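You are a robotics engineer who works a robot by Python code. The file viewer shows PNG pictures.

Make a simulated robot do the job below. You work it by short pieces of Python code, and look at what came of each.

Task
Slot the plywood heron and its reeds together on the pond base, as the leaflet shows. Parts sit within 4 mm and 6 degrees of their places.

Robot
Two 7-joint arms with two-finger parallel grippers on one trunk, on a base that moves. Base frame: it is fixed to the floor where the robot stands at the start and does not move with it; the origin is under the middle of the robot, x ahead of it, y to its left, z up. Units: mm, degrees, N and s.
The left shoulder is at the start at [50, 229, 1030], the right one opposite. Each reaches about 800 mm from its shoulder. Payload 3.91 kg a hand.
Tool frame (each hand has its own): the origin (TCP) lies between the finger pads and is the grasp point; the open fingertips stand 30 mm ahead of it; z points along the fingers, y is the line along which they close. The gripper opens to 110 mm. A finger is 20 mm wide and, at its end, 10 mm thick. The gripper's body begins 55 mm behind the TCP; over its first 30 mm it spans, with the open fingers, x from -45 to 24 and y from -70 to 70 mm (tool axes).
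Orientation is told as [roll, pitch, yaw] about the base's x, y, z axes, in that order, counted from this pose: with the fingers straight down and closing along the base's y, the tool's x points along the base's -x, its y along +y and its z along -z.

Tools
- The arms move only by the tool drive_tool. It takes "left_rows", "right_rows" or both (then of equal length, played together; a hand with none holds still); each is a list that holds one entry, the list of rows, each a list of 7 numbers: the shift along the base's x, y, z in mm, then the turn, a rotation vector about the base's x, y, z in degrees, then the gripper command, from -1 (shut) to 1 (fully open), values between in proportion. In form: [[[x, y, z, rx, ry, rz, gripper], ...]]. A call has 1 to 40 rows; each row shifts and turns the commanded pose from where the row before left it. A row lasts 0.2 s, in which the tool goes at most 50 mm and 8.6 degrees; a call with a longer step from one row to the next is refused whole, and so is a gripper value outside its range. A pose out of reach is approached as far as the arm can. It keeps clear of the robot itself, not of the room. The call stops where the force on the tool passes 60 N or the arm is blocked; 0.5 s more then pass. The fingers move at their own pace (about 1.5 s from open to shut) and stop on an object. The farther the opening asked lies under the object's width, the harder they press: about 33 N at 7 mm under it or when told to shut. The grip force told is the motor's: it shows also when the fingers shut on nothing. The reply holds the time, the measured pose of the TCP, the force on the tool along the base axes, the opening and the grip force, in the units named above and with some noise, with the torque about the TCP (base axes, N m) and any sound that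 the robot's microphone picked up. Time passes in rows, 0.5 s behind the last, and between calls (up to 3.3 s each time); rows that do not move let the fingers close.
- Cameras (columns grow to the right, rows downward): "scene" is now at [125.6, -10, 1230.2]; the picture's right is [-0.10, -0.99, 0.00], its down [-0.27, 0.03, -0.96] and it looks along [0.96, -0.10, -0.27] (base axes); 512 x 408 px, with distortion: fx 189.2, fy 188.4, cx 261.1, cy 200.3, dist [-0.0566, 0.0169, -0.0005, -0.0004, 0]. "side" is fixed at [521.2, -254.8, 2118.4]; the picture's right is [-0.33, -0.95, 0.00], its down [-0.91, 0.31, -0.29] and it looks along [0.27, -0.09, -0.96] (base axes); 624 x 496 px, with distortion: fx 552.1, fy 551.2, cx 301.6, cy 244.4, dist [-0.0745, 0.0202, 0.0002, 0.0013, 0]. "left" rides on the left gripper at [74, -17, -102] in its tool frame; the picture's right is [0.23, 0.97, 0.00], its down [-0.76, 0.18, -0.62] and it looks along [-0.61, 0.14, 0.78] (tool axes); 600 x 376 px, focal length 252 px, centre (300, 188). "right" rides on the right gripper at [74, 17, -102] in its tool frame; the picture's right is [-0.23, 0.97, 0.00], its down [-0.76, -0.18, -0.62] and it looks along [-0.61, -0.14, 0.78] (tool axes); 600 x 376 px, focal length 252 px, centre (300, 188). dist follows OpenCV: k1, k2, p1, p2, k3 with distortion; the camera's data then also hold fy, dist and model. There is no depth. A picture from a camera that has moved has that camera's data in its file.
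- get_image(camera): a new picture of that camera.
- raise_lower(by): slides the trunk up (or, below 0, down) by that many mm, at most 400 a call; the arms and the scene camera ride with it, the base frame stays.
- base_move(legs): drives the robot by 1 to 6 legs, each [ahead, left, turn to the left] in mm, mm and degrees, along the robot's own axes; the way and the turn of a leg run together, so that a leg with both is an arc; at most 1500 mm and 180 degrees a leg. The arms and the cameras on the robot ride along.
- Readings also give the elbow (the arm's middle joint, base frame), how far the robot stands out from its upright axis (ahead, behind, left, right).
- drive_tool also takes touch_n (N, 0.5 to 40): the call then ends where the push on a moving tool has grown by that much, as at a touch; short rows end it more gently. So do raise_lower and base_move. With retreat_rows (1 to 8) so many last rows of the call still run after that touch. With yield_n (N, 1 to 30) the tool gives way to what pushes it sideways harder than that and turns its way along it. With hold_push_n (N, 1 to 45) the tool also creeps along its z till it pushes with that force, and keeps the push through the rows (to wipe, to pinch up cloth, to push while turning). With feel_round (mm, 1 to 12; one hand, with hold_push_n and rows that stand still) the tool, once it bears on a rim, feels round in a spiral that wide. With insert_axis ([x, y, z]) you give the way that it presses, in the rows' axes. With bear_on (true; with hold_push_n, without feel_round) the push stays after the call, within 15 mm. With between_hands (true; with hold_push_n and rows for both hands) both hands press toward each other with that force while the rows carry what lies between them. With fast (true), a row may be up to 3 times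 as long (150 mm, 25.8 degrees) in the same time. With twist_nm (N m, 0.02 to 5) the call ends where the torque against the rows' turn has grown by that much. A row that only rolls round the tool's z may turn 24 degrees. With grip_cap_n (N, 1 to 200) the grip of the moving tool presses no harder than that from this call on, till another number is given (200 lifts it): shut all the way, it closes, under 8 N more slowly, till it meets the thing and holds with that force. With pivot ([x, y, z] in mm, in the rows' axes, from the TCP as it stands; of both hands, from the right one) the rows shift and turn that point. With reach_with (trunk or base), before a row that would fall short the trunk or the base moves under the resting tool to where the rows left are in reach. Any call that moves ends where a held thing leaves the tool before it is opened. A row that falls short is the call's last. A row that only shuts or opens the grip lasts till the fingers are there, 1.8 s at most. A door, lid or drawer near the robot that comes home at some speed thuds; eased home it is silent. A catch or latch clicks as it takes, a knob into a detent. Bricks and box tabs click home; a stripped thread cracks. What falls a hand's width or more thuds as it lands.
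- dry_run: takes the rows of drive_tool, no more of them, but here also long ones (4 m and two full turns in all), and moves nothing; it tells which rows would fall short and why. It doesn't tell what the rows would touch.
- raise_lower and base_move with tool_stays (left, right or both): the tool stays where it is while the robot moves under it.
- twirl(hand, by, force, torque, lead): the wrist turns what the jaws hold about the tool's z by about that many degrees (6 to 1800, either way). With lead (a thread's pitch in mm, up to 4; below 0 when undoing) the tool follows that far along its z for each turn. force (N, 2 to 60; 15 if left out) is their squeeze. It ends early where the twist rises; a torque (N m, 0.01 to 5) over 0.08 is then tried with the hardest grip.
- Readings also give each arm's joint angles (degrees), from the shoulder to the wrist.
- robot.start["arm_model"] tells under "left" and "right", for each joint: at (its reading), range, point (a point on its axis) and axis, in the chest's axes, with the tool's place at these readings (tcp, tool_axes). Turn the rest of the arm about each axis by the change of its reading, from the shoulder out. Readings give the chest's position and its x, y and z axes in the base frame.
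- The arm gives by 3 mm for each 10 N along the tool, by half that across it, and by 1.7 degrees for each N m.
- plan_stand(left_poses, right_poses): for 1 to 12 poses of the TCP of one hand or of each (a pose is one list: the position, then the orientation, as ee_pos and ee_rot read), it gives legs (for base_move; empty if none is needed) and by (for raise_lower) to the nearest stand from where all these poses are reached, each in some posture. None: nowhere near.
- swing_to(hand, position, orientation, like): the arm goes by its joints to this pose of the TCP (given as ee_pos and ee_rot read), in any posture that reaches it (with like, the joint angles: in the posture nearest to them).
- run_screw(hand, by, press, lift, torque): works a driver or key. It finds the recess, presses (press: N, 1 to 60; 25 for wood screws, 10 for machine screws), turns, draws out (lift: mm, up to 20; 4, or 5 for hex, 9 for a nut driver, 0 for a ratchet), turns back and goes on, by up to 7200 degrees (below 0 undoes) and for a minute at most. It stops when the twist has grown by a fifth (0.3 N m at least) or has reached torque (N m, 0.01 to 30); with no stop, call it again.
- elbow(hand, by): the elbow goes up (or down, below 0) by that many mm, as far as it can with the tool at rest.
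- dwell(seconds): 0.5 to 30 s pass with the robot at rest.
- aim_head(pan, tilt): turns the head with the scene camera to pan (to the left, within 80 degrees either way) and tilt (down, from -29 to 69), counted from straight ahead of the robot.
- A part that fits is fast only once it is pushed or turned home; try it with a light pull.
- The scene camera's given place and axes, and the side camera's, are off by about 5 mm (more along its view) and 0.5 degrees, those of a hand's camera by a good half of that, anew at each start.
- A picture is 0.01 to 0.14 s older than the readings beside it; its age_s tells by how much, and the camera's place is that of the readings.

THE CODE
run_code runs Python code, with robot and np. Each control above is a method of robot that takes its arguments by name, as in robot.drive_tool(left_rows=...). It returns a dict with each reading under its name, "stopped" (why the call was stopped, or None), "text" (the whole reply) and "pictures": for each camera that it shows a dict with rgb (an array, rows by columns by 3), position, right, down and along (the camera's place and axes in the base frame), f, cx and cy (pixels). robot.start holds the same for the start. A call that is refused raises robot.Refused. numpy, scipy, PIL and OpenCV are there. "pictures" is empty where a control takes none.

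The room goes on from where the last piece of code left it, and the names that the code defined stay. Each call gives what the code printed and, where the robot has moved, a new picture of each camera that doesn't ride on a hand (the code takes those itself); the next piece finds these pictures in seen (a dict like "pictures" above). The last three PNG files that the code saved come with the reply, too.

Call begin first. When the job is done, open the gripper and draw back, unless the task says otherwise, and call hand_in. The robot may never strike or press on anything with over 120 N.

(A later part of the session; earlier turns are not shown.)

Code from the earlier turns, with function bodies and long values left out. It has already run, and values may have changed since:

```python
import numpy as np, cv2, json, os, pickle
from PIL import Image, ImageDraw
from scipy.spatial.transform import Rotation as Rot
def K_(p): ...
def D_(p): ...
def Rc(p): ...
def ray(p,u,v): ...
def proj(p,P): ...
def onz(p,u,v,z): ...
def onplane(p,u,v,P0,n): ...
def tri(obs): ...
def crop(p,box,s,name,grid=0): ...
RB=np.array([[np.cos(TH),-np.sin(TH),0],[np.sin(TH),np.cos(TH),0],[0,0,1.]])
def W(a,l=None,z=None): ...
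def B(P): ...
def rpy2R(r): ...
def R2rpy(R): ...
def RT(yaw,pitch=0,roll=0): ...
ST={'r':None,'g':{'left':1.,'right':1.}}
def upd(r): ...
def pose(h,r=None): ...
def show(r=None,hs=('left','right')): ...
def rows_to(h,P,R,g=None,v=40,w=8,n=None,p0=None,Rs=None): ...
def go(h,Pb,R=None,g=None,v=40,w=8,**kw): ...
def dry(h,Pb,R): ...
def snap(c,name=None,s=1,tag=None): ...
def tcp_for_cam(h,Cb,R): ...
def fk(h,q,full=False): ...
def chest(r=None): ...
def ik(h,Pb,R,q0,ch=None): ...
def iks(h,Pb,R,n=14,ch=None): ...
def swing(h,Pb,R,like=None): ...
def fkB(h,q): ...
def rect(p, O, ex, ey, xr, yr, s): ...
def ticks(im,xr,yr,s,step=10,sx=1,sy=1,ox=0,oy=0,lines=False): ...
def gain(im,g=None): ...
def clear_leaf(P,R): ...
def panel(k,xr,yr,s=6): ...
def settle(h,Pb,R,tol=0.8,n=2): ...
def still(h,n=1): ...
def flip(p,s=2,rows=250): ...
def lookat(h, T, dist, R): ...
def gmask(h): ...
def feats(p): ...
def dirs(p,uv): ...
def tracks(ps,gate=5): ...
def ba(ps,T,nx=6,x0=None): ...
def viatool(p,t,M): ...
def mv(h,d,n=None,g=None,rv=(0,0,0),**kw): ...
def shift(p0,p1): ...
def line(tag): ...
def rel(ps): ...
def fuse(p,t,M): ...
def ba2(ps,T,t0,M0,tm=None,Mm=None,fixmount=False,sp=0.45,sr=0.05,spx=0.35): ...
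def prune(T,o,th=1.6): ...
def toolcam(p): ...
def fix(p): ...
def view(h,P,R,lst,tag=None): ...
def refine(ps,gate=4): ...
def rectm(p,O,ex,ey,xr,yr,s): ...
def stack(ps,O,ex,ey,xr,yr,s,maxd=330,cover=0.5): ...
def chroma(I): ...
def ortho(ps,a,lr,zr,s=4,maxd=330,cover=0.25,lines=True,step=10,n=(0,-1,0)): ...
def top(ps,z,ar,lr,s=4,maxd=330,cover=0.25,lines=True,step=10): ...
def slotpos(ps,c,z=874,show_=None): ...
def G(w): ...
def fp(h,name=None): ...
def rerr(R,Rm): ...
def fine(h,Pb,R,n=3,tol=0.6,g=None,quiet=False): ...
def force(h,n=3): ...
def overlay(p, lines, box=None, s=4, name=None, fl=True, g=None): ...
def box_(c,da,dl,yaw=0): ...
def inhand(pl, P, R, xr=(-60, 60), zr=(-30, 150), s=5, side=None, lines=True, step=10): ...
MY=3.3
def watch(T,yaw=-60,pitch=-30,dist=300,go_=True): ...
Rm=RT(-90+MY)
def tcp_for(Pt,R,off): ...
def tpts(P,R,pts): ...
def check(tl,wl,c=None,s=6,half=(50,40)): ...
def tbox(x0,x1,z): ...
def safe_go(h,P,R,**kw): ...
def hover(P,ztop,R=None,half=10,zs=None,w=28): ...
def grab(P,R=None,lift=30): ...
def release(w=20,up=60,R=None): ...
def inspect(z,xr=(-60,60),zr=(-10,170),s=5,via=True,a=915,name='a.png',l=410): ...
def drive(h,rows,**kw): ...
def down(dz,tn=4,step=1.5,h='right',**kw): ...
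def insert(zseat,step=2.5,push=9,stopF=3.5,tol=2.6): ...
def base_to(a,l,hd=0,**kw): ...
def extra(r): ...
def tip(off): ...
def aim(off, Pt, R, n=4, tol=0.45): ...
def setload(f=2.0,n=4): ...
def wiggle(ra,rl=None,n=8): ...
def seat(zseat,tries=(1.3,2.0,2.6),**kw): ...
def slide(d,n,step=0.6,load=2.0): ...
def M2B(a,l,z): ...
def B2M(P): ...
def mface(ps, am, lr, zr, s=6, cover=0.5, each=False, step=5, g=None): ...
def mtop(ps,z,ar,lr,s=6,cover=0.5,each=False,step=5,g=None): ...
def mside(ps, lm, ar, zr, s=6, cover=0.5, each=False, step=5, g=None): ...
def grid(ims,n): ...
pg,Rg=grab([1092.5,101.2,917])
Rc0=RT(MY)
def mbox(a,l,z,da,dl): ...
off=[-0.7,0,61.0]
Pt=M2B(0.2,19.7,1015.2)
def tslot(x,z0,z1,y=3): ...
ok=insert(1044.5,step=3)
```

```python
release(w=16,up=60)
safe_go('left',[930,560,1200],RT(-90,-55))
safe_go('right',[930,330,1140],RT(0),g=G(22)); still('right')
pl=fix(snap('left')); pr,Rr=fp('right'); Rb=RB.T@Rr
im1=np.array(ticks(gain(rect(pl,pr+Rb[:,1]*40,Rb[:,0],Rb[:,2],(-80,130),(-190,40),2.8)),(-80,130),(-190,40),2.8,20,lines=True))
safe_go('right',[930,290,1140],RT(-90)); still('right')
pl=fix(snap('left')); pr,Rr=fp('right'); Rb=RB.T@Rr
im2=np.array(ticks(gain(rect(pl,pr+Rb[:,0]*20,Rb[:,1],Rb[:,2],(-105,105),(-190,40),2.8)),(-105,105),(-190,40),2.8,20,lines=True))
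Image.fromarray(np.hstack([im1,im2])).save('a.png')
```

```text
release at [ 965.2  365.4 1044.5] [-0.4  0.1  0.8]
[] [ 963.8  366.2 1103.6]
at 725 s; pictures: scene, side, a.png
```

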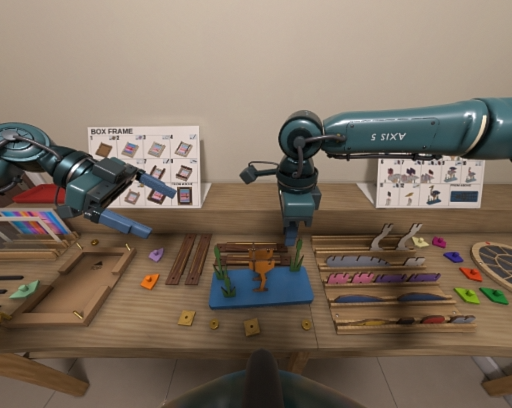

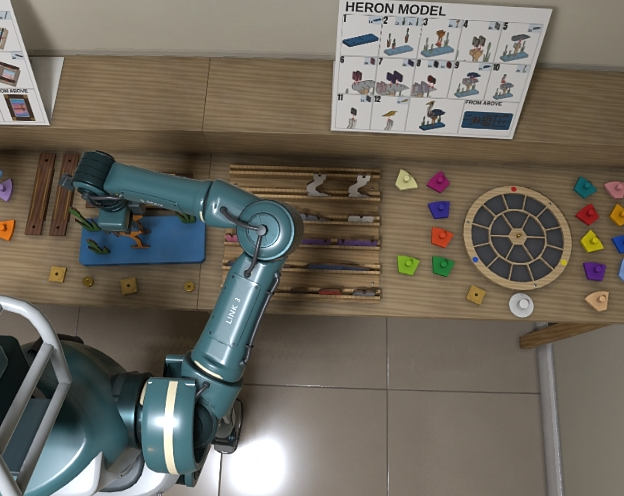

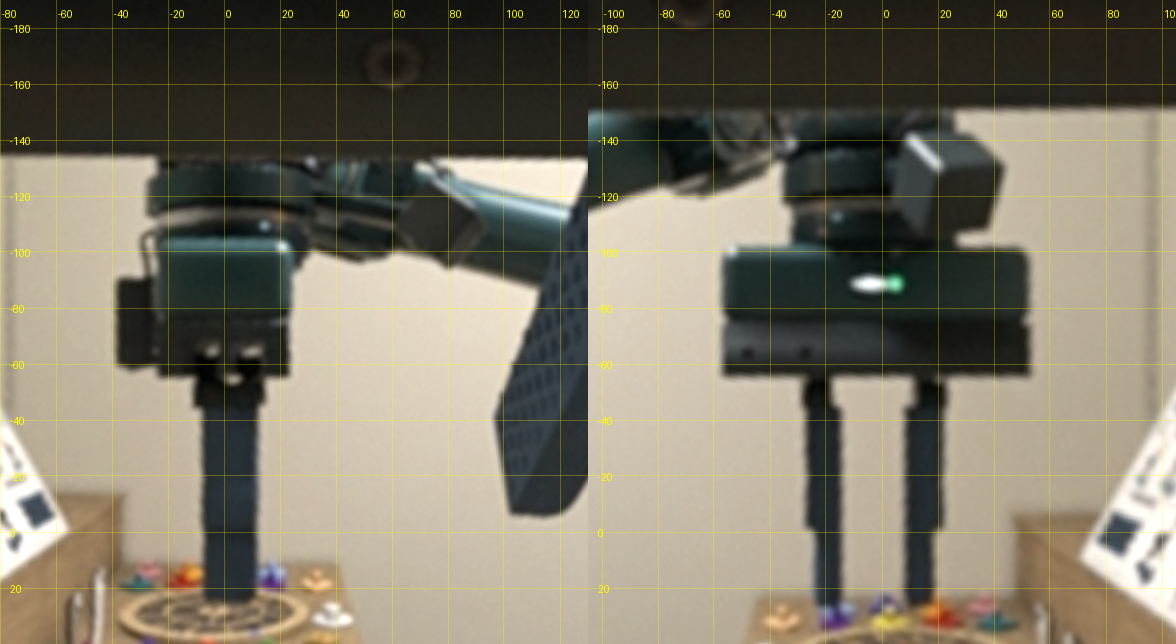

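```python
Rl=RB@Rot.from_euler('y',-3.5,degrees=True).as_matrix()@rpy2R([0,0,-90]); print((RB.T@Rl)[:,2])
safe_go('left',[930,600,1150],RT(-90,-45))
safe_go('right',[1000,60,1130],RT(-90)); safe_go('right',[1010,-174,1060],RT(-90))
P=np.array([1029.0,-174.2,917.5])
safe_go('right',P-(RB.T@Rl)[:,2]*60,Rl,g=G(24)); still('right'); fine('right',P-(RB.T@Rl)[:,2]*52,Rl,n=2)
overlay(ST['lastright'],[(box_([1032.5,-174.2,907.5],3,30),'red'),(box_([1092.6,-170,1006],3,14),'yellow')],(100,20,420,240),3.5,'b.png'); show()
```

```text
[ 0.1  0.  -1. ]
fine 2 err [1.4 0.2 0. ] [-0.1 -0.1  0. ]
left B [ 932.9  601.3 1151.3] rpy [ -0.2 -45.  -90. ] F [-0.7 -0.1  0.4] w 109.9 0.1 q [ 77  76 -67 108 -52  77 121] elb [ 675.7  874.5 1230. ]
right B [1026.6 -174.   970.4] rpy [  3.6  -0.1 -90. ] F [-0.8 -0.1  0.2] w 24.5 0.1 q [  95   64 -115   65  -79   69  -91] elb [ 726.3 -148.9 1243.7]
t 732.4 robot [525.9 350.7] -0.2 chest z 1241.6 out [554.0, 295.0, 589.0, 570.0] stopped None
at 732 s; pictures: scene, side, b.png
```

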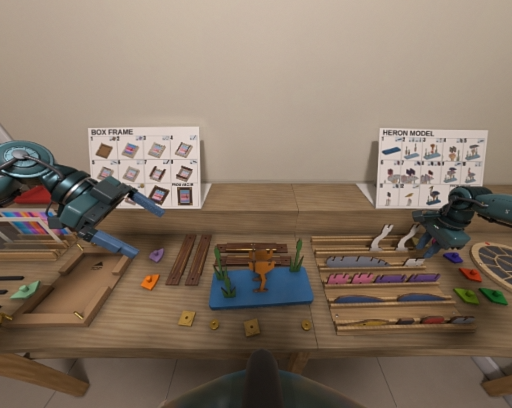

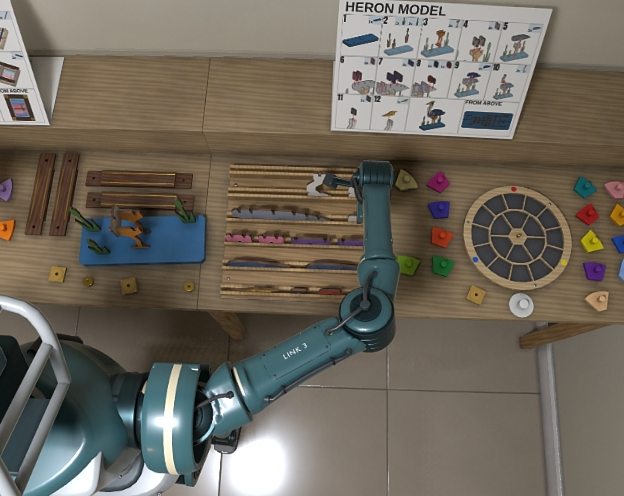

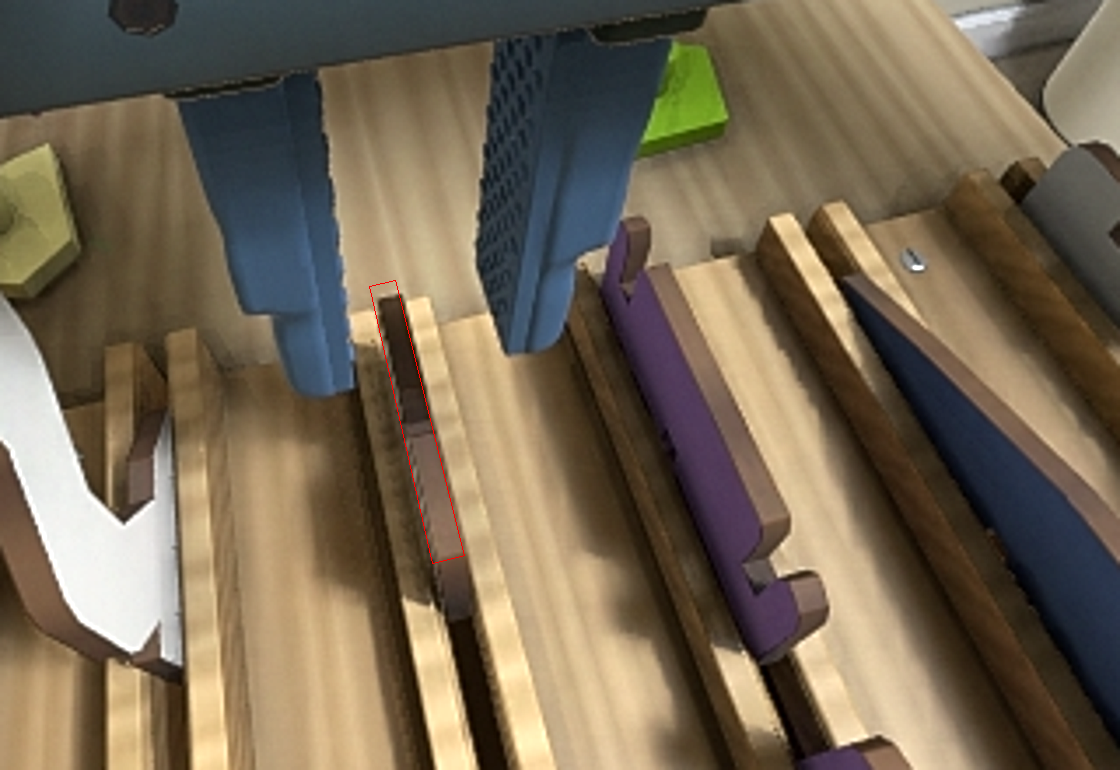

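```python
P=np.array([1028.5,-174.2,917.5])
pg,Rg=grab(P,Rl,lift=24); print(R2rpy(RB.T@Rg))
safe_go('right',[1018,-174,1010],Rl); safe_go('right',[990,-100,1120],RT(-90)); safe_go('right',[950,100,1140],RT(-90))
inspect(1140,zr=(-10,80),xr=(-50,50),s=9); show()
```

```text
fine 1 err [0.6 0.1 0.7] [-0.2 -0.   0. ]
gripped at [1028.2 -175.1  918.5] F [-3.1 -0.2 -0.4] w 5.5
 eased [-2.8  0.1 -0.5]
lifted [1027.8 -175.3  919.1] [-0.6 -0.8 -0.2] ["stopped in row 2 (right hand): the force on the tool changed by as much as was asked; the commanded pose now lies on the row's line, as far along as the tool got"]
Traceback (most recent call last):
  File "code72", line 3, in <module>
    pg,Rg=grab(P,Rl,lift=24); print(R2rpy(RB.T@Rg))
          ~~~~^^^^^^^^^^^^^^
RuntimeError: lift
at 741 s; pictures: scene, side
```

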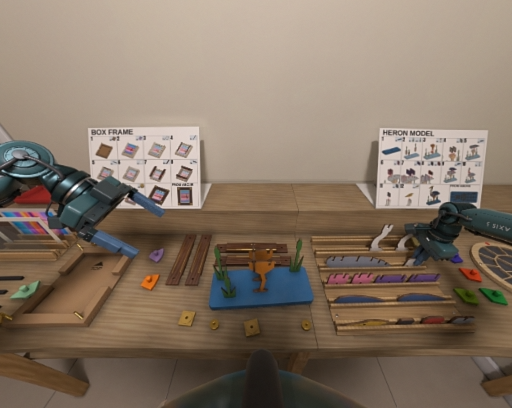

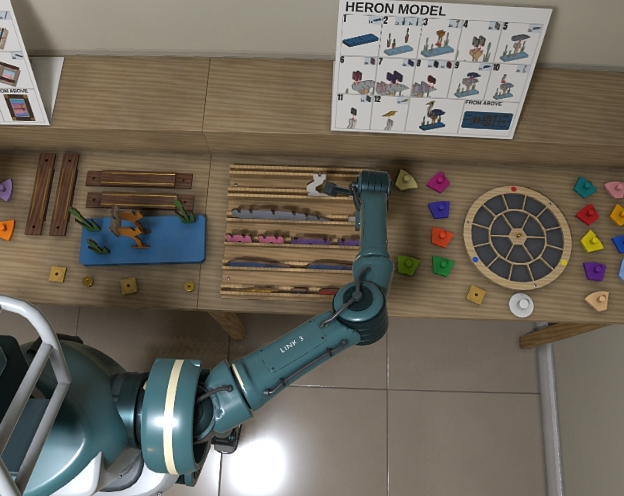

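```python
F,Tq=force('right',5); print(F,np.round(Tq,2).tolist())
# turn about the groove (55 mm under the TCP)
mv('right',[55*np.radians(1.2),0,0],rv=[0,1.2,0],n=2); F,Tq=force('right',5); print(F,np.round(Tq,2).tolist(),fp('right')[0],R2rpy(RB.T@fp('right')[1]))
for i in range(6):
    r=mv('right',[-0.15,0,3.5],n=3,touch_n=9); F,Tq=force('right',3); print(fp('right')[0],F,np.round(Tq,2).tolist(),r['stopped'] is not None)
    if r['stopped']: break
    if abs(F[0])>1.5: mv('right',[np.clip(F[0]*0.25,-1,1),0,0])
```

```text
[ 1.2 -1.   0. ] [-0.01, -0.0, 0.0]
[ 1.5  0.1 -0.2] [0.0, -0.01, -0.04] [1028.7 -174.6  919.5] [  2.4   0.4 -90.1]
[1028.7 -174.6  922.8] [1.2 0.  0.5] [0.01, -0.01, -0.02] False
[1028.6 -174.9  927. ] [-0.5  0.   0.1] [0.02, 0.02, 0.03] False
[1028.6 -174.9  930.4] [-0.9 -0.4  0.8] [-0.0, 0.04, -0.02] False
[1029.1 -174.9  934.1] [0.7 0.2 0. ] [0.0, 0.04, 0.01] False
[1028.4 -175.2  938.4] [ 0.4 -0.3 -0.5] [-0.01, -0.01, 0.02] False
[1028.6 -174.7  941. ] [ 0.1  0.5 -0.6] [0.02, 0.01, -0.03] False
at 754 s; pictures: scene, side
```

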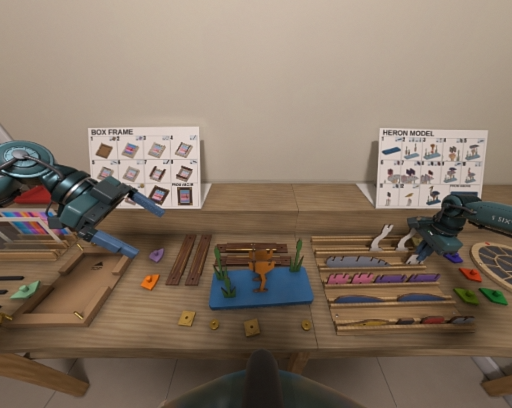

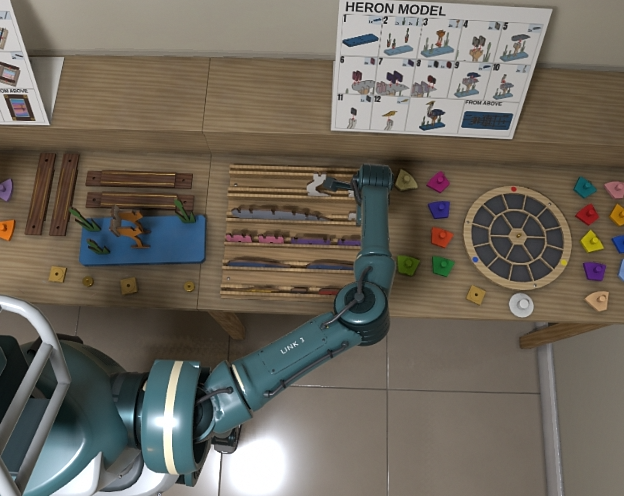

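```python
mv('right',[-8,0,20],n=2); safe_go('right',[1012,-174,1020],RT(-90)); safe_go('right',[990,-100,1120],RT(-90)); safe_go('right',[950,100,1140],RT(-90))
inspect(1140,zr=(-10,80),xr=(-50,50),s=9); show()
```

```text
short by 3.1 []
short by 3.0 []
short by 3.7 []
short by 3.8 []
left B [ 915.8  511.8 1149.2] rpy [ -0.2 -50.1 -89.9] F [-0.4 -0.1 -0.8] w 109.9 0.1 q [ 74  69 -66 118 -56  64 132] elb [ 701.1  862.3 1217. ]
right B [ 912.7  409.9 1139.1] rpy [ 0.1 -0.2 -0. ] F [-0.3  0.2 -0.2] w 5.5 32.8 q [105   5 -91  92 -76  90 -93] elb [ 874.4  111.8 1324.1]
t 763.3 robot [525.9 350.7] -0.2 chest z 1243.4 out [459.0, 295.0, 580.0, 295.0] stopped None
at 763 s; pictures: scene, side, a.png
```

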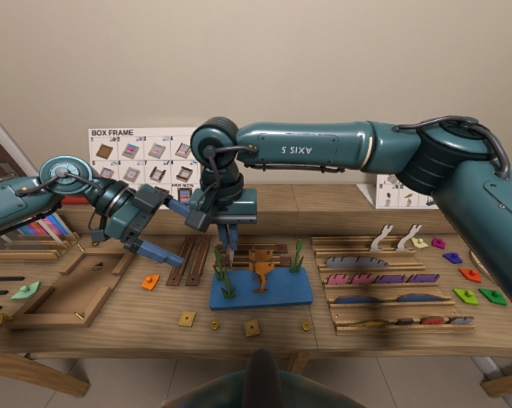

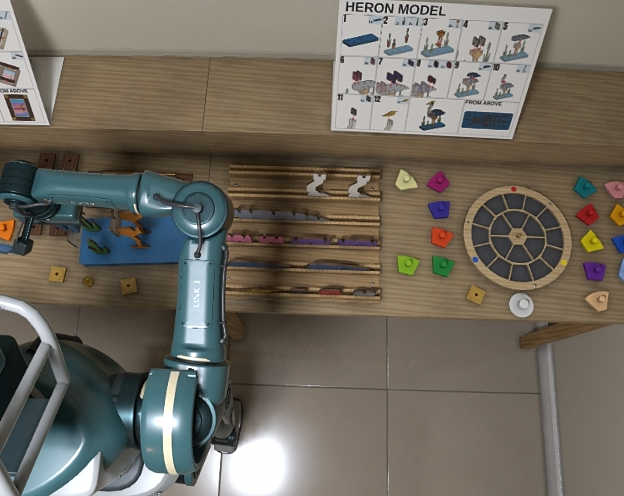

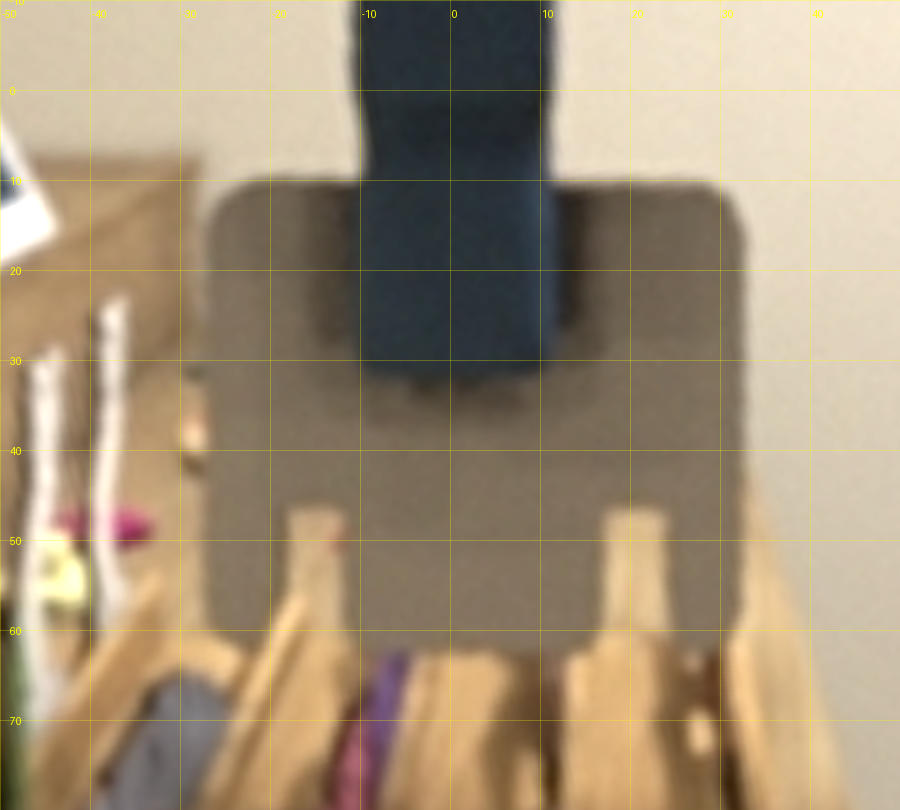

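```python
safe_go('left',[962,540,1110],RT(-87,-42))
off=[2.2,0,62.0]; Pt=M2B(0.4,-20.0,1015.2)
safe_go('right',tcp_for(Pt,Rc0,off)+[0,0,55],Rc0); go('right',tcp_for(Pt,Rc0,off)+[0,0,10],Rc0); aim(off,Pt+[0,0,3],Rc0)
pl,pr=check([tslot(-15.8,62,46),tslot(20.2,62,46),tbox(-27.8,32.2,62)],[mbox(18.2,-20,1015.2,3,3.2),mbox(-17.8,-20,1015.2,3,3.2)],c=Pt,s=6,half=(50,45))
ok=insert(1045,step=3.5); print(ok,B2M(tip(off)[0]))
```

```text
aim 4 tip err [-0.2  0.7  0.8] rot err [ 0.1 -0.1 -0. ]
  at [ 970.3  326.8 1076.8] F [-0.2 -0.1 -0.7] T [-0.02, 0.05, -0.03] w 5.5  
  at [ 969.3  325.7 1073.7] F [ 0.4 -0.8  0. ] T [-0.01, 0.02, 0.01] w 5.5  
  at [ 968.5  327.1 1069.6] F [ 0.3 -0.6 -0.3] T [0.02, -0.02, -0.03] w 5.5  
  at [ 970.8  327.7 1066.8] F [-0.2  0.2 -1.4] T [-0.01, 0.01, 0.0] w 5.5  
  at [ 970.5  327.4 1062.3] F [-0.   0.1  0.1] T [0.03, -0.01, -0.03] w 5.5  
  at [ 969.6  327.2 1058. ] F [ 0.  -0.3 -0.7] T [0.01, 0.0, 0.01] w 5.5  
  at [ 969.   328.4 1055.1] F [1.1 0.1 0.6] T [0.02, 0.02, 0.0] w 5.5  
  at [ 969.6  328.1 1052.2] F [0.6 0.6 0.1] T [-0.02, 0.02, -0.04] w 5.5  
  at [ 970.4  328.2 1049. ] F [ 0.  -0.4  0.1] T [-0.01, -0.0, 0.04] w 5.5  
  at [ 969.6  327.3 1045.7] F [-0.1 -0.8  2.3] T [-0.01, 0.02, 0.01] w 5.5  
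  at [ 969.9  326.8 1045.3] F [ 0.2 -1.2  0.5] T [-0.01, 0.05, -0.03] w 5.5 TOUCH 
  at [ 969.8  326.9 1045.2] F [-0.6 -2.3  4.5] T [-0.1, 0.09, 0.04] w 5.5  
  at [ 969.8  326.8 1045.1] F [-0.5 -1.6  8.3] T [-0.07, 0.16, -0.01] w 5.5  
seated at [ 969.8  326.8 1045.1] expected 1045
True [  0.8 -19.8 983.1]
at 793 s; pictures: scene, side, a.png
```

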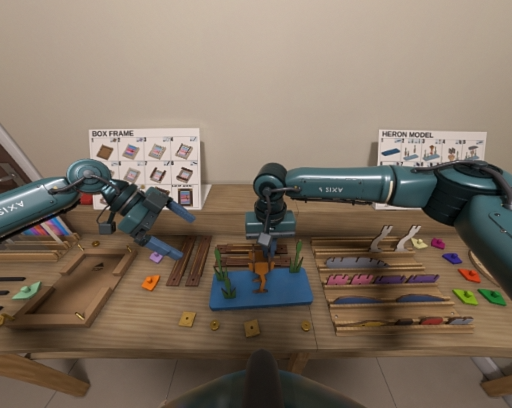

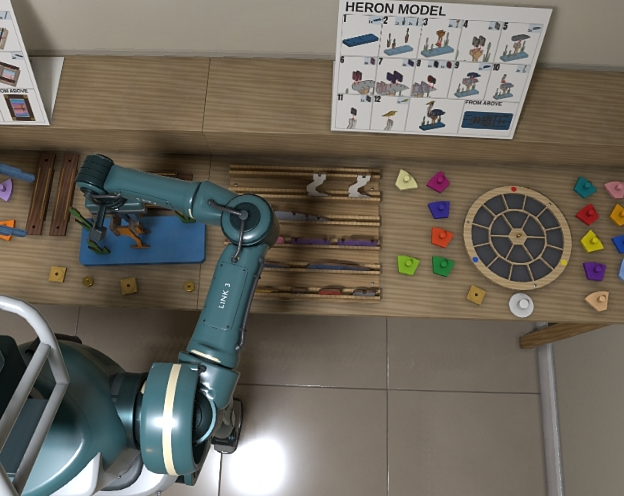

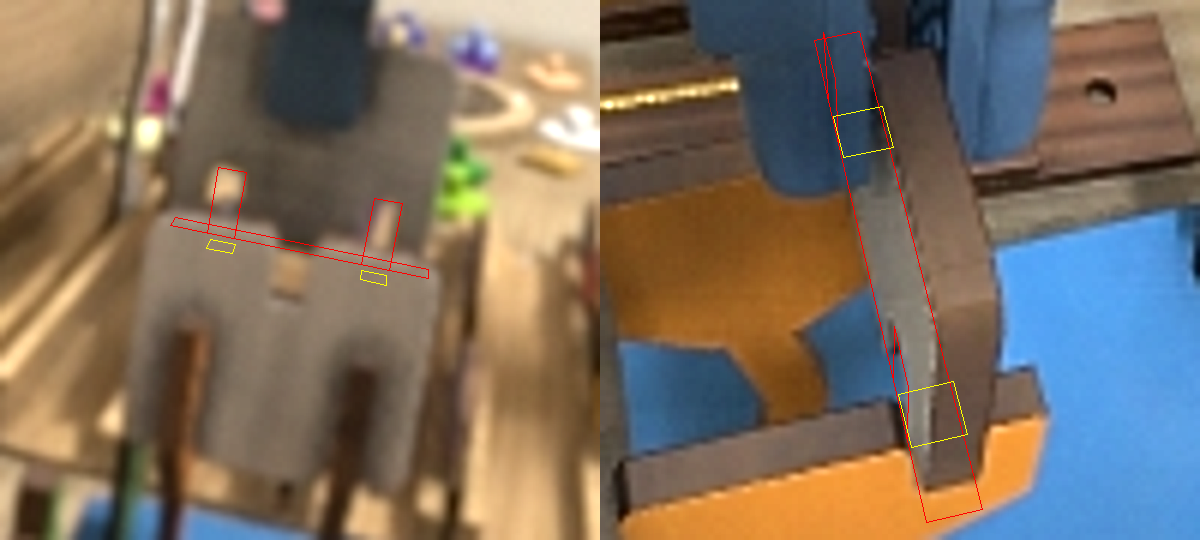

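```python
release(w=16,up=60)
safe_go('right',[960,230,1130],RT(-45)); safe_go('right',[1020,40,1100],RT(-90))
hover([1032.2,33.3,925],923.5,half=45,zs=1020); show(hs=['right'])
pg,Rg=grab([1032.2,33.3,925]); print(R2rpy(RB.T@Rg))
safe_go('right',[1020,35,1150],RT(-90))
inspect(1150,zr=(-15,85),xr=(-140,110),s=5); show()
```

```text
release at [ 970.5  326.8 1045.6] [ 0.1 -1.6  3.3]
[] [ 968.7  326.4 1104.6]
fine 2 err [ 0.   0.5 -1.8] [0.  0.4 0.2]
right B [1032.    33.4  962.4] rpy [ -0.4   0.  -89.8] F [1.  0.3 0. ] w 28.4 0.0 q [  90   52 -106   86  -89   75  -56] elb [ 783.1 -111.3 1233.8]
t 807.6 robot [525.9 350.7] -0.2 chest z 1238.5 out [564.0, 295.0, 570.0, 527.0] stopped None
fine 1 err [-0.2 -0.1  1.8] [ 0.1 -0.1 -0.4]
gripped at [1032.2   33.3  926.4] F [ 0.3 -0.3 -0.3] w 5.7
lifted [1031.5   33.8  955.3] [ 0.5  0.1 -0.4] []
[  0.2   0.3 -90.3]
short by 4.3 []
left B [ 916.2  513.5 1149.7] rpy [ -0.3 -50.  -90.1] F [ 1.  -0.3 -1. ] w 109.9 0.0 q [ 74  69 -65 117 -55  65 132] elb [ 701.6  860.6 1214.4]
right B [ 916.3  410.8 1148.2] rpy [ 0.1 -0.5  0.1] F [-0.2 -0.5 -1.1] w 5.7 33.2 q [104   5 -88  91 -76  93 -94] elb [ 877.8  109.1 1316. ]
t 822.3 robot [525.9 350.7] -0.2 chest z 1240.7 out [461.0, 295.0, 580.0, 295.0] stopped None
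at 822 s; pictures: scene, side, b.png, a.png
```

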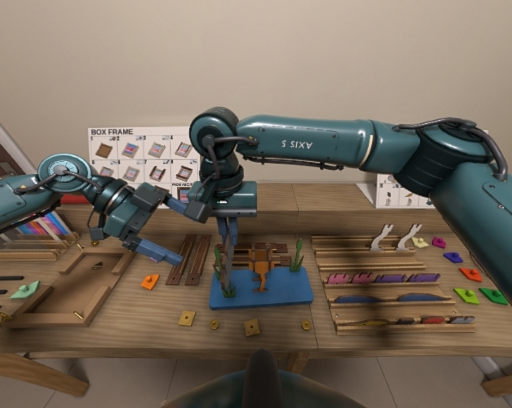

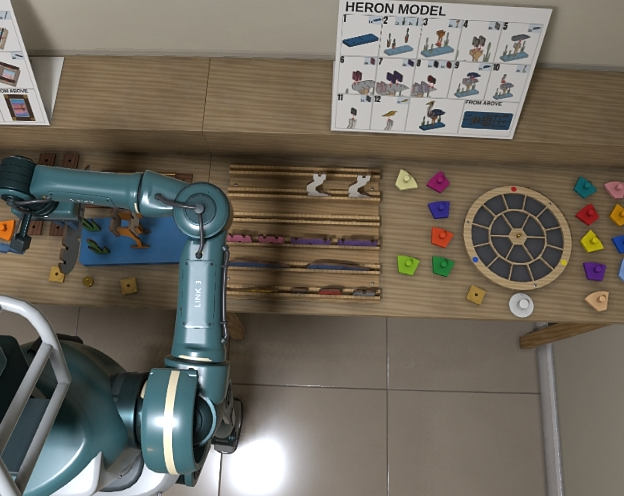

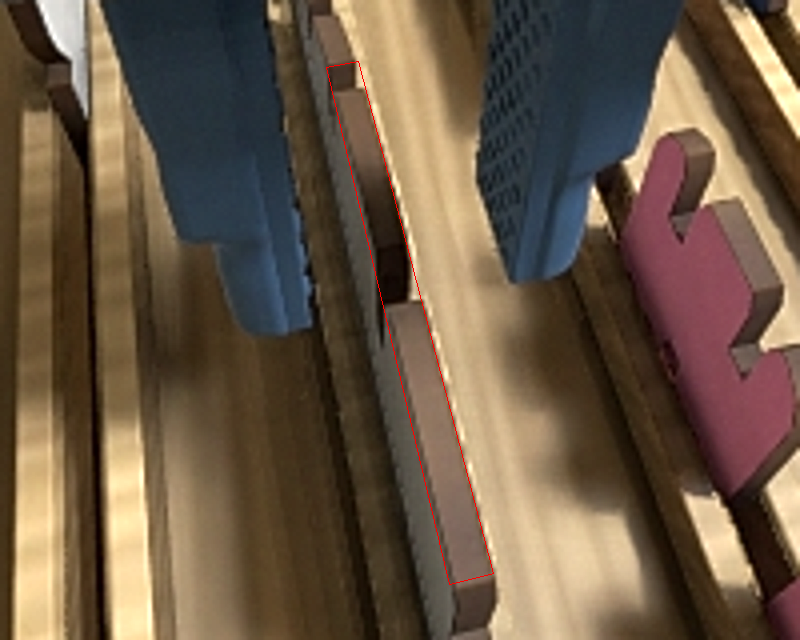

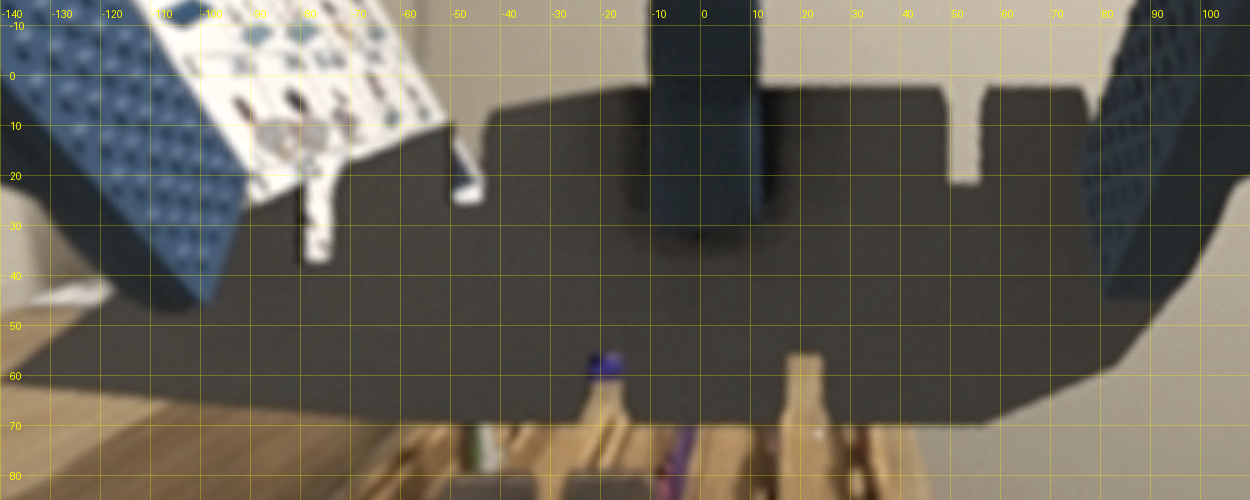

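```python
safe_go('left',[958,590,1130],RT(-87,-45))
off=[0.25,0,70.0]; Pt=M2B(0.5,-0.1,1034.5)
safe_go('right',[955,350,1160],RT(-20)); safe_go('right',tcp_for(Pt,Rm,off)+[0,0,45],Rm); go('right',tcp_for(Pt,Rm,off)+[0,0,10],Rm); aim(off,Pt+[0,0,3],Rm)
pl,pr=check([tslot(-19.7,70,56),tslot(20.2,70,56),tbox(-55,57,70)],[mbox(0.5,-20,1034.5,3.2,3),mbox(0.5,19.8,1034.5,3.2,3)],c=Pt,s=6,half=(50,45)); show()
```

```text
short by 3.3 []
aim 4 tip err [ 0.  -0.2 -0.4] rot err [-0.1 -0.3  0. ]
left B [ 958.5  591.  1128.5] rpy [  0.  -45.1 -86.5] F [ 0.3 -0.1  0.3] w 109.9 0.0 q [ 73  71 -65 105 -56  73 123] elb [ 687.8  865.1 1211.9]
right B [ 965.   344.7 1106.8] rpy [  0.2  -0.1 -86.7] F [-0.6 -0.6  0.1] w 5.7 33.2 q [105  15 -98  92 -76  85 -18] elb [ 870.9   57.6 1318.4]
t 830.7 robot [525.9 350.7] -0.2 chest z 1240.1 out [503.0, 295.0, 583.0, 347.0] stopped None
at 831 s; pictures: scene, side, a.png
```

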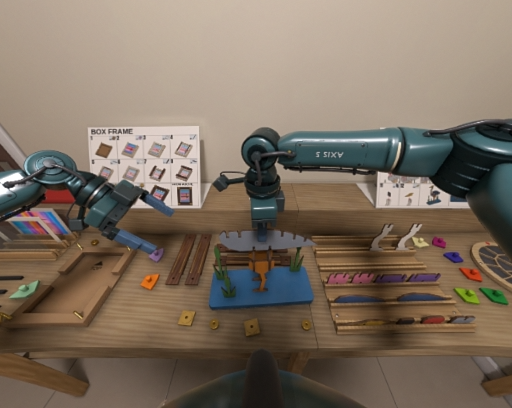

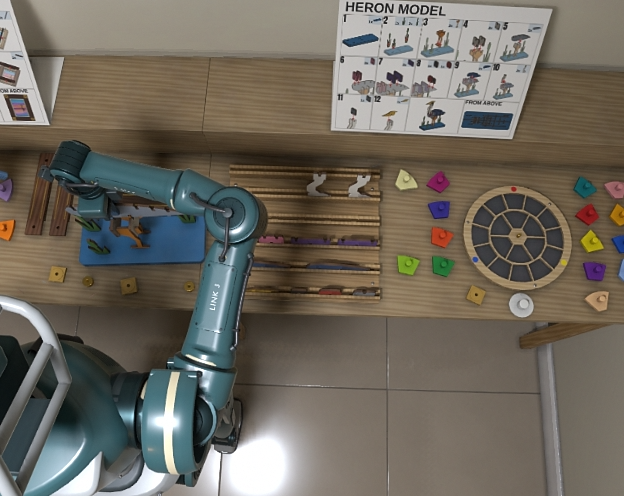

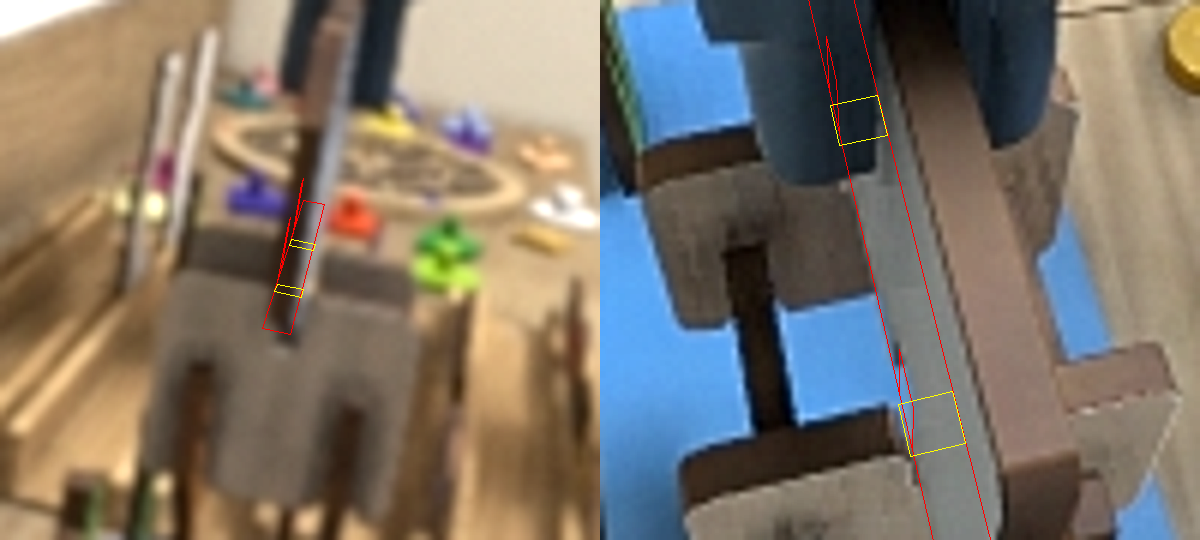

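```python
ok=insert(1076.5,step=3.2); print(ok,B2M(tip(off)[0]))
```

```text
at [ 965.   345.7 1103.6] F [-0.1 -0.9 -0.7] T [-0.02, -0.04, 0.01] w 5.7  
  at [ 966.3  346.7 1100. ] F [-0.1 -0.4 -0.2] T [-0.01, -0.05, 0.0] w 5.7  
  at [ 964.8  346.2 1098. ] F [-0.6 -0.6  0.3] T [-0.0, 0.01, 0.0] w 5.7  
  at [ 965.   346.7 1094.7] F [ 0.7  0.1 -0.9] T [0.02, 0.02, -0.03] w 5.7  
  at [ 965.7  345.4 1091.2] F [-0.8  0.1 -0.1] T [-0.0, 0.03, -0.01] w 5.7  
  at [ 964.5  345.8 1090.2] F [-0.2  0.   6.9] T [-0.08, 0.0, 0.03] w 5.7  
blocked 13.7 mm above the seat
False [  -1.1   -0.6 1020.2]
at 842 s; pictures: scene, side
```

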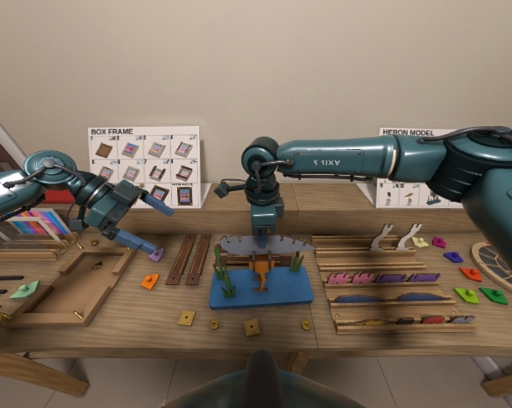

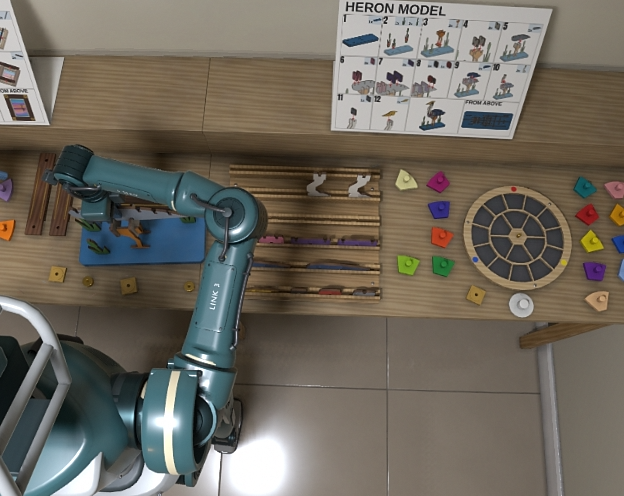

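```python
lib16=r'''
def insert2(off,Pt,zseat,step=2.5,push=9,stopF=3.5,tol=2.6,k=0.5):
    # lower the held part, keeping its point `off` over Pt; a side force overrides the aim
    bias=np.zeros(3)
    for i in range(40):
        r,p,F=down(step,tn=stopF+3,step=step/3)
        lat=np.array([F[0],F[1],0.])
        if F[2]>stopF or r['stopped']:
            if p[2]-zseat<tol: break
            print('blocked',round(p[2]-zseat,1),'mm above the seat; tip',B2M(tip(off)[0])); return False
        if p[2]<zseat-3.5: print('no seat found'); return False
        e=np.array(Pt)+bias-tip(off)[0]; e[2]=0
        if np.linalg.norm(lat)>1.6: d=np.clip(lat*0.25,-1,1); mv('right',d); bias+=d*0.6
        elif np.abs(e).max()>0.6: mv('right',e*k)
    for i in range(4):
        if F[2]>push-1.5: break
        r,p,F=down(min(2,(push-F[2])*0.4),tn=15,step=1)
    print('seated at',p,'expected',round(zseat,1),'tip',B2M(tip(off)[0])); return True
def unload(up=1.5):
    z0=fp('right')[0][2]
    for i in range(6):
        F,_=force('right')
        if F[2]<1.0: break
        mv('right',[0,0,max(1,F[2]*0.45)])
    mv('right',[0,0,up])
def reaim(off,Pt,R,up=1.5):
    unload(up); t,_=tip(off); aim(off,[Pt[0],Pt[1],t[2]],R,n=3)
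'''
open('lib16.py','w').write(lib16); exec(lib16)
reaim(off,Pt,Rm)
ok=insert2(off,Pt,1076.5,step=2.2); print(ok)
```

```text
aim 3 tip err [ 0.1  0.7 -1.5] rot err [-0.1  0.1  0. ]
  at [ 965.9  347.3 1091. ] F [ 0.7  0.2 -0.5] T [-0.02, 0.02, -0.01] w 5.7  
  at [ 966.3  347.2 1089.2] F [0.7 0.2 0. ] T [-0.03, -0.0, 0.04] w 5.7  
  at [ 965.4  346.3 1086. ] F [-0.7 -0.2 -0.2] T [0.0, -0.01, 0.0] w 5.7  
  at [ 966.2  347.5 1085. ] F [0.6 0.4 0.6] T [-0.0, 0.01, -0.03] w 5.7  
  at [ 965.5  344.9 1081.3] F [-0.4  0.6 -0.5] T [0.02, 0.02, 0.01] w 5.7  
  at [ 965.8  346.  1080.6] F [-0.  -0.2 -0.5] T [0.05, 0.01, 0.02] w 5.7  
  at [ 966.2  346.  1078.5] F [ 0.3  0.  -0.4] T [-0.03, -0.03, 0.02] w 5.7  
  at [ 966.4  347.  1077.2] F [-0.3 -0.2  3.4] T [0.1, 0.04, 0.03] w 5.7  
  at [ 966.3  346.9 1077.2] F [-0.7 -0.4  5.5] T [0.09, 0.01, -0.01] w 5.7  
  at [ 966.8  346.9 1077.1] F [ 0.1 -0.8 10.7] T [0.02, -0.02, 0.01] w 5.7  
seated at [ 966.8  346.9 1077.1] expected 1076.5 tip [   1.3    0.8 1007.1]
True
at 867 s; pictures: scene, side
```

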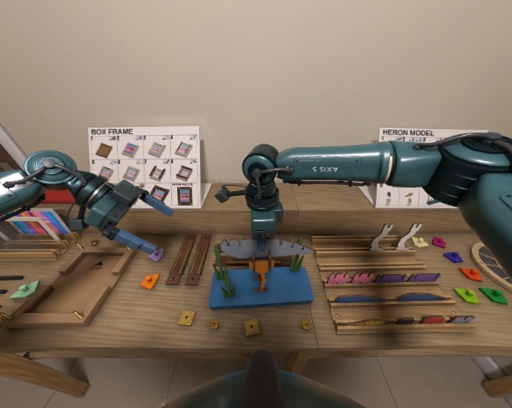

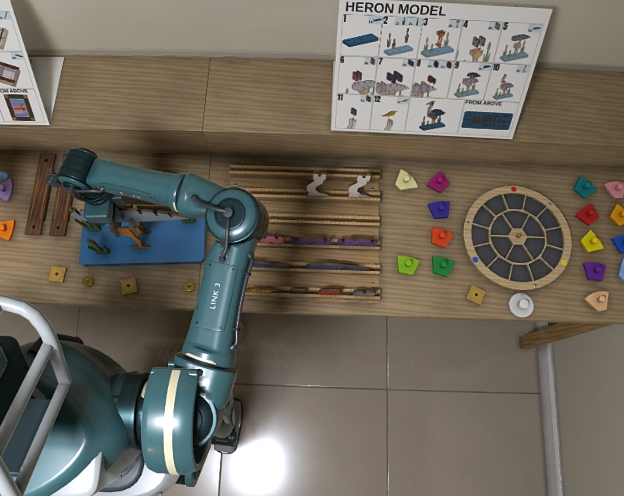

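```python
release(w=18,up=70)
mv('right',[0,0,0],g=1)
safe_go('left',[930,680,1170],RT(-90,-35))
sv=[]
for P,R in [([950,410,1140],RT(-87,5)),([955,340,1140],RT(-87,5)),([960,270,1135],RT(-87,5)),([950,270,1135],RT(-30,0)),([915,270,1120],RT(3,-20)),([915,340,1130],RT(3,-20)),([910,405,1130],RT(3,-20)),([950,410,1140],RT(3,3))]:
    view('right',P,R,sv)
SV=[fix(p) for p in sv]
ims=mtop(SV[:3]+SV[-1:],1074,(-15,15),(-120,110),5,cover=0.2,each=True); Image.fromarray(np.vstack(ims)).save('a.png')
ims=mface(SV[4:7],-2.5,(-140,110),(1020,1085),5,cover=0.2,each=True,step=10); Image.fromarray(np.vstack(ims)).save('b.png'); show()
```

```text
release at [ 965.8  345.9 1076.8] [0.1 1.2 2.6]
[] [ 965.8  344.7 1146. ]
short by 3.3 []
left B [ 929.6  678.9 1171.8] rpy [  0.2 -35.  -90.2] F [-0.4 -0.5 -0.4] w 109.9 0.1 q [ 79  78 -61 101 -57  92 118] elb [ 657.1  880.4 1235.1]
right B [ 952.   409.1 1139.2] rpy [0.3 2.7 2.7] F [ 0.1  1.2 -0.3] w 109.9 0.0 q [ 101    4  -88   81  -76   95 -104] elb [ 878.8  122.6 1303.2]
t 887.7 robot [525.9 350.7] -0.2 chest z 1242.1 out [477.0, 295.0, 590.0, 295.0] stopped None
at 888 s; pictures: scene, side, a.png, b.png
```

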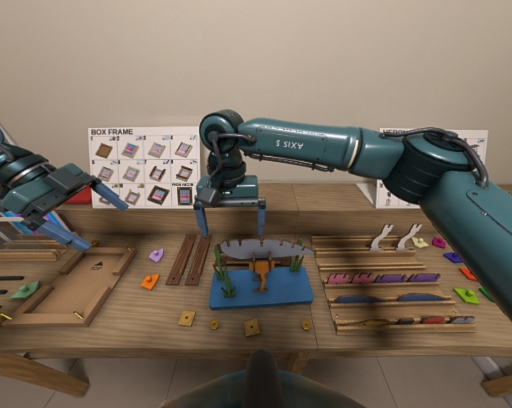

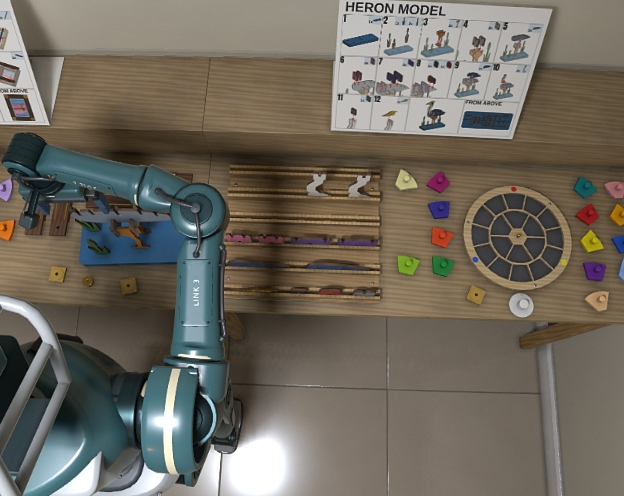

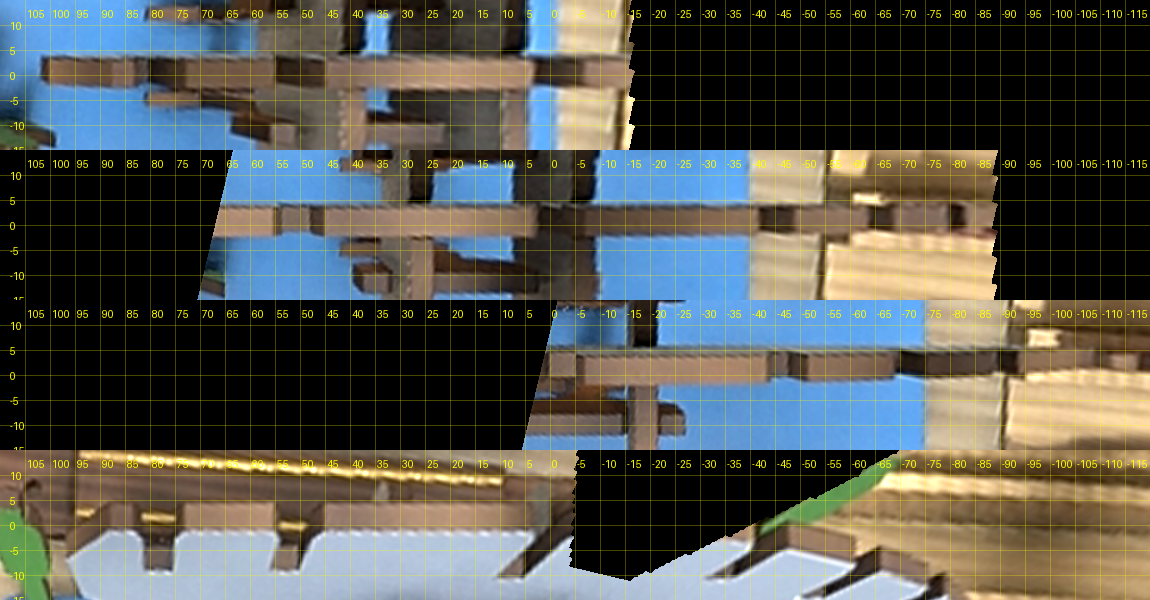

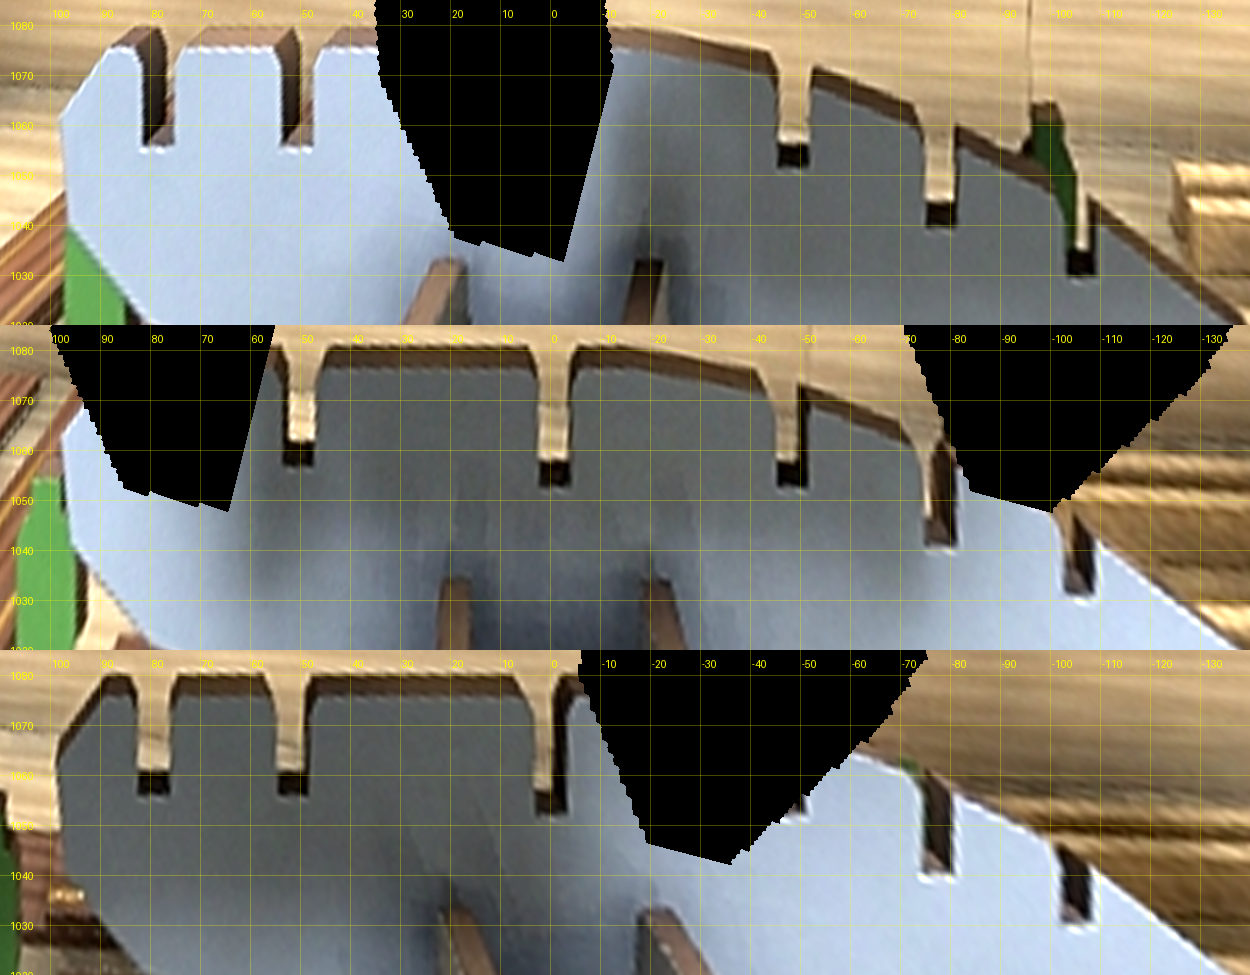

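```python
safe_go('right',[950,300,1170],RT(-45),g=G(28)); safe_go('right',[960,130,1150],RT(-120)); safe_go('right',[965,100,1120],RT(-200)); safe_go('right',[972,110,1100],RT(-270)); show(hs=['right'])
R2=RT(-270)
hover([972.2,112.2,930],918.3,R=R2,half=10,zs=1020); show(hs=['right'])
```

```text
short by 3.6 []
right B [ 973.5  110.6 1100.4] rpy [ 0.3  0.1 89.6] F [ 0.8 -0.  -0.4] w 28.5 0.1 q [ 115   51 -112  105  -76   84  141] elb [ 770.1 -108.8 1319.1]
t 896.4 robot [525.9 350.7] -0.2 chest z 1239.3 out [504.0, 295.0, 590.0, 527.0] stopped None
fine 2 err [ 0.2 -0.9 -0.2] [ 0.3  0.2 -0. ]
right B [971.3 111.4 958.1] rpy [ 0.2 -0.3 90. ] F [ 0.1 -0.4  0. ] w 28.5 0.0 q [  98   48 -118  104  -89   67  144] elb [ 790.8  -99.5 1265.1]
t 900.2 robot [525.9 350.7] -0.2 chest z 1242.3 out [503.0, 295.0, 590.0, 521.0] stopped None
at 900 s; pictures: scene, side, b.png
```

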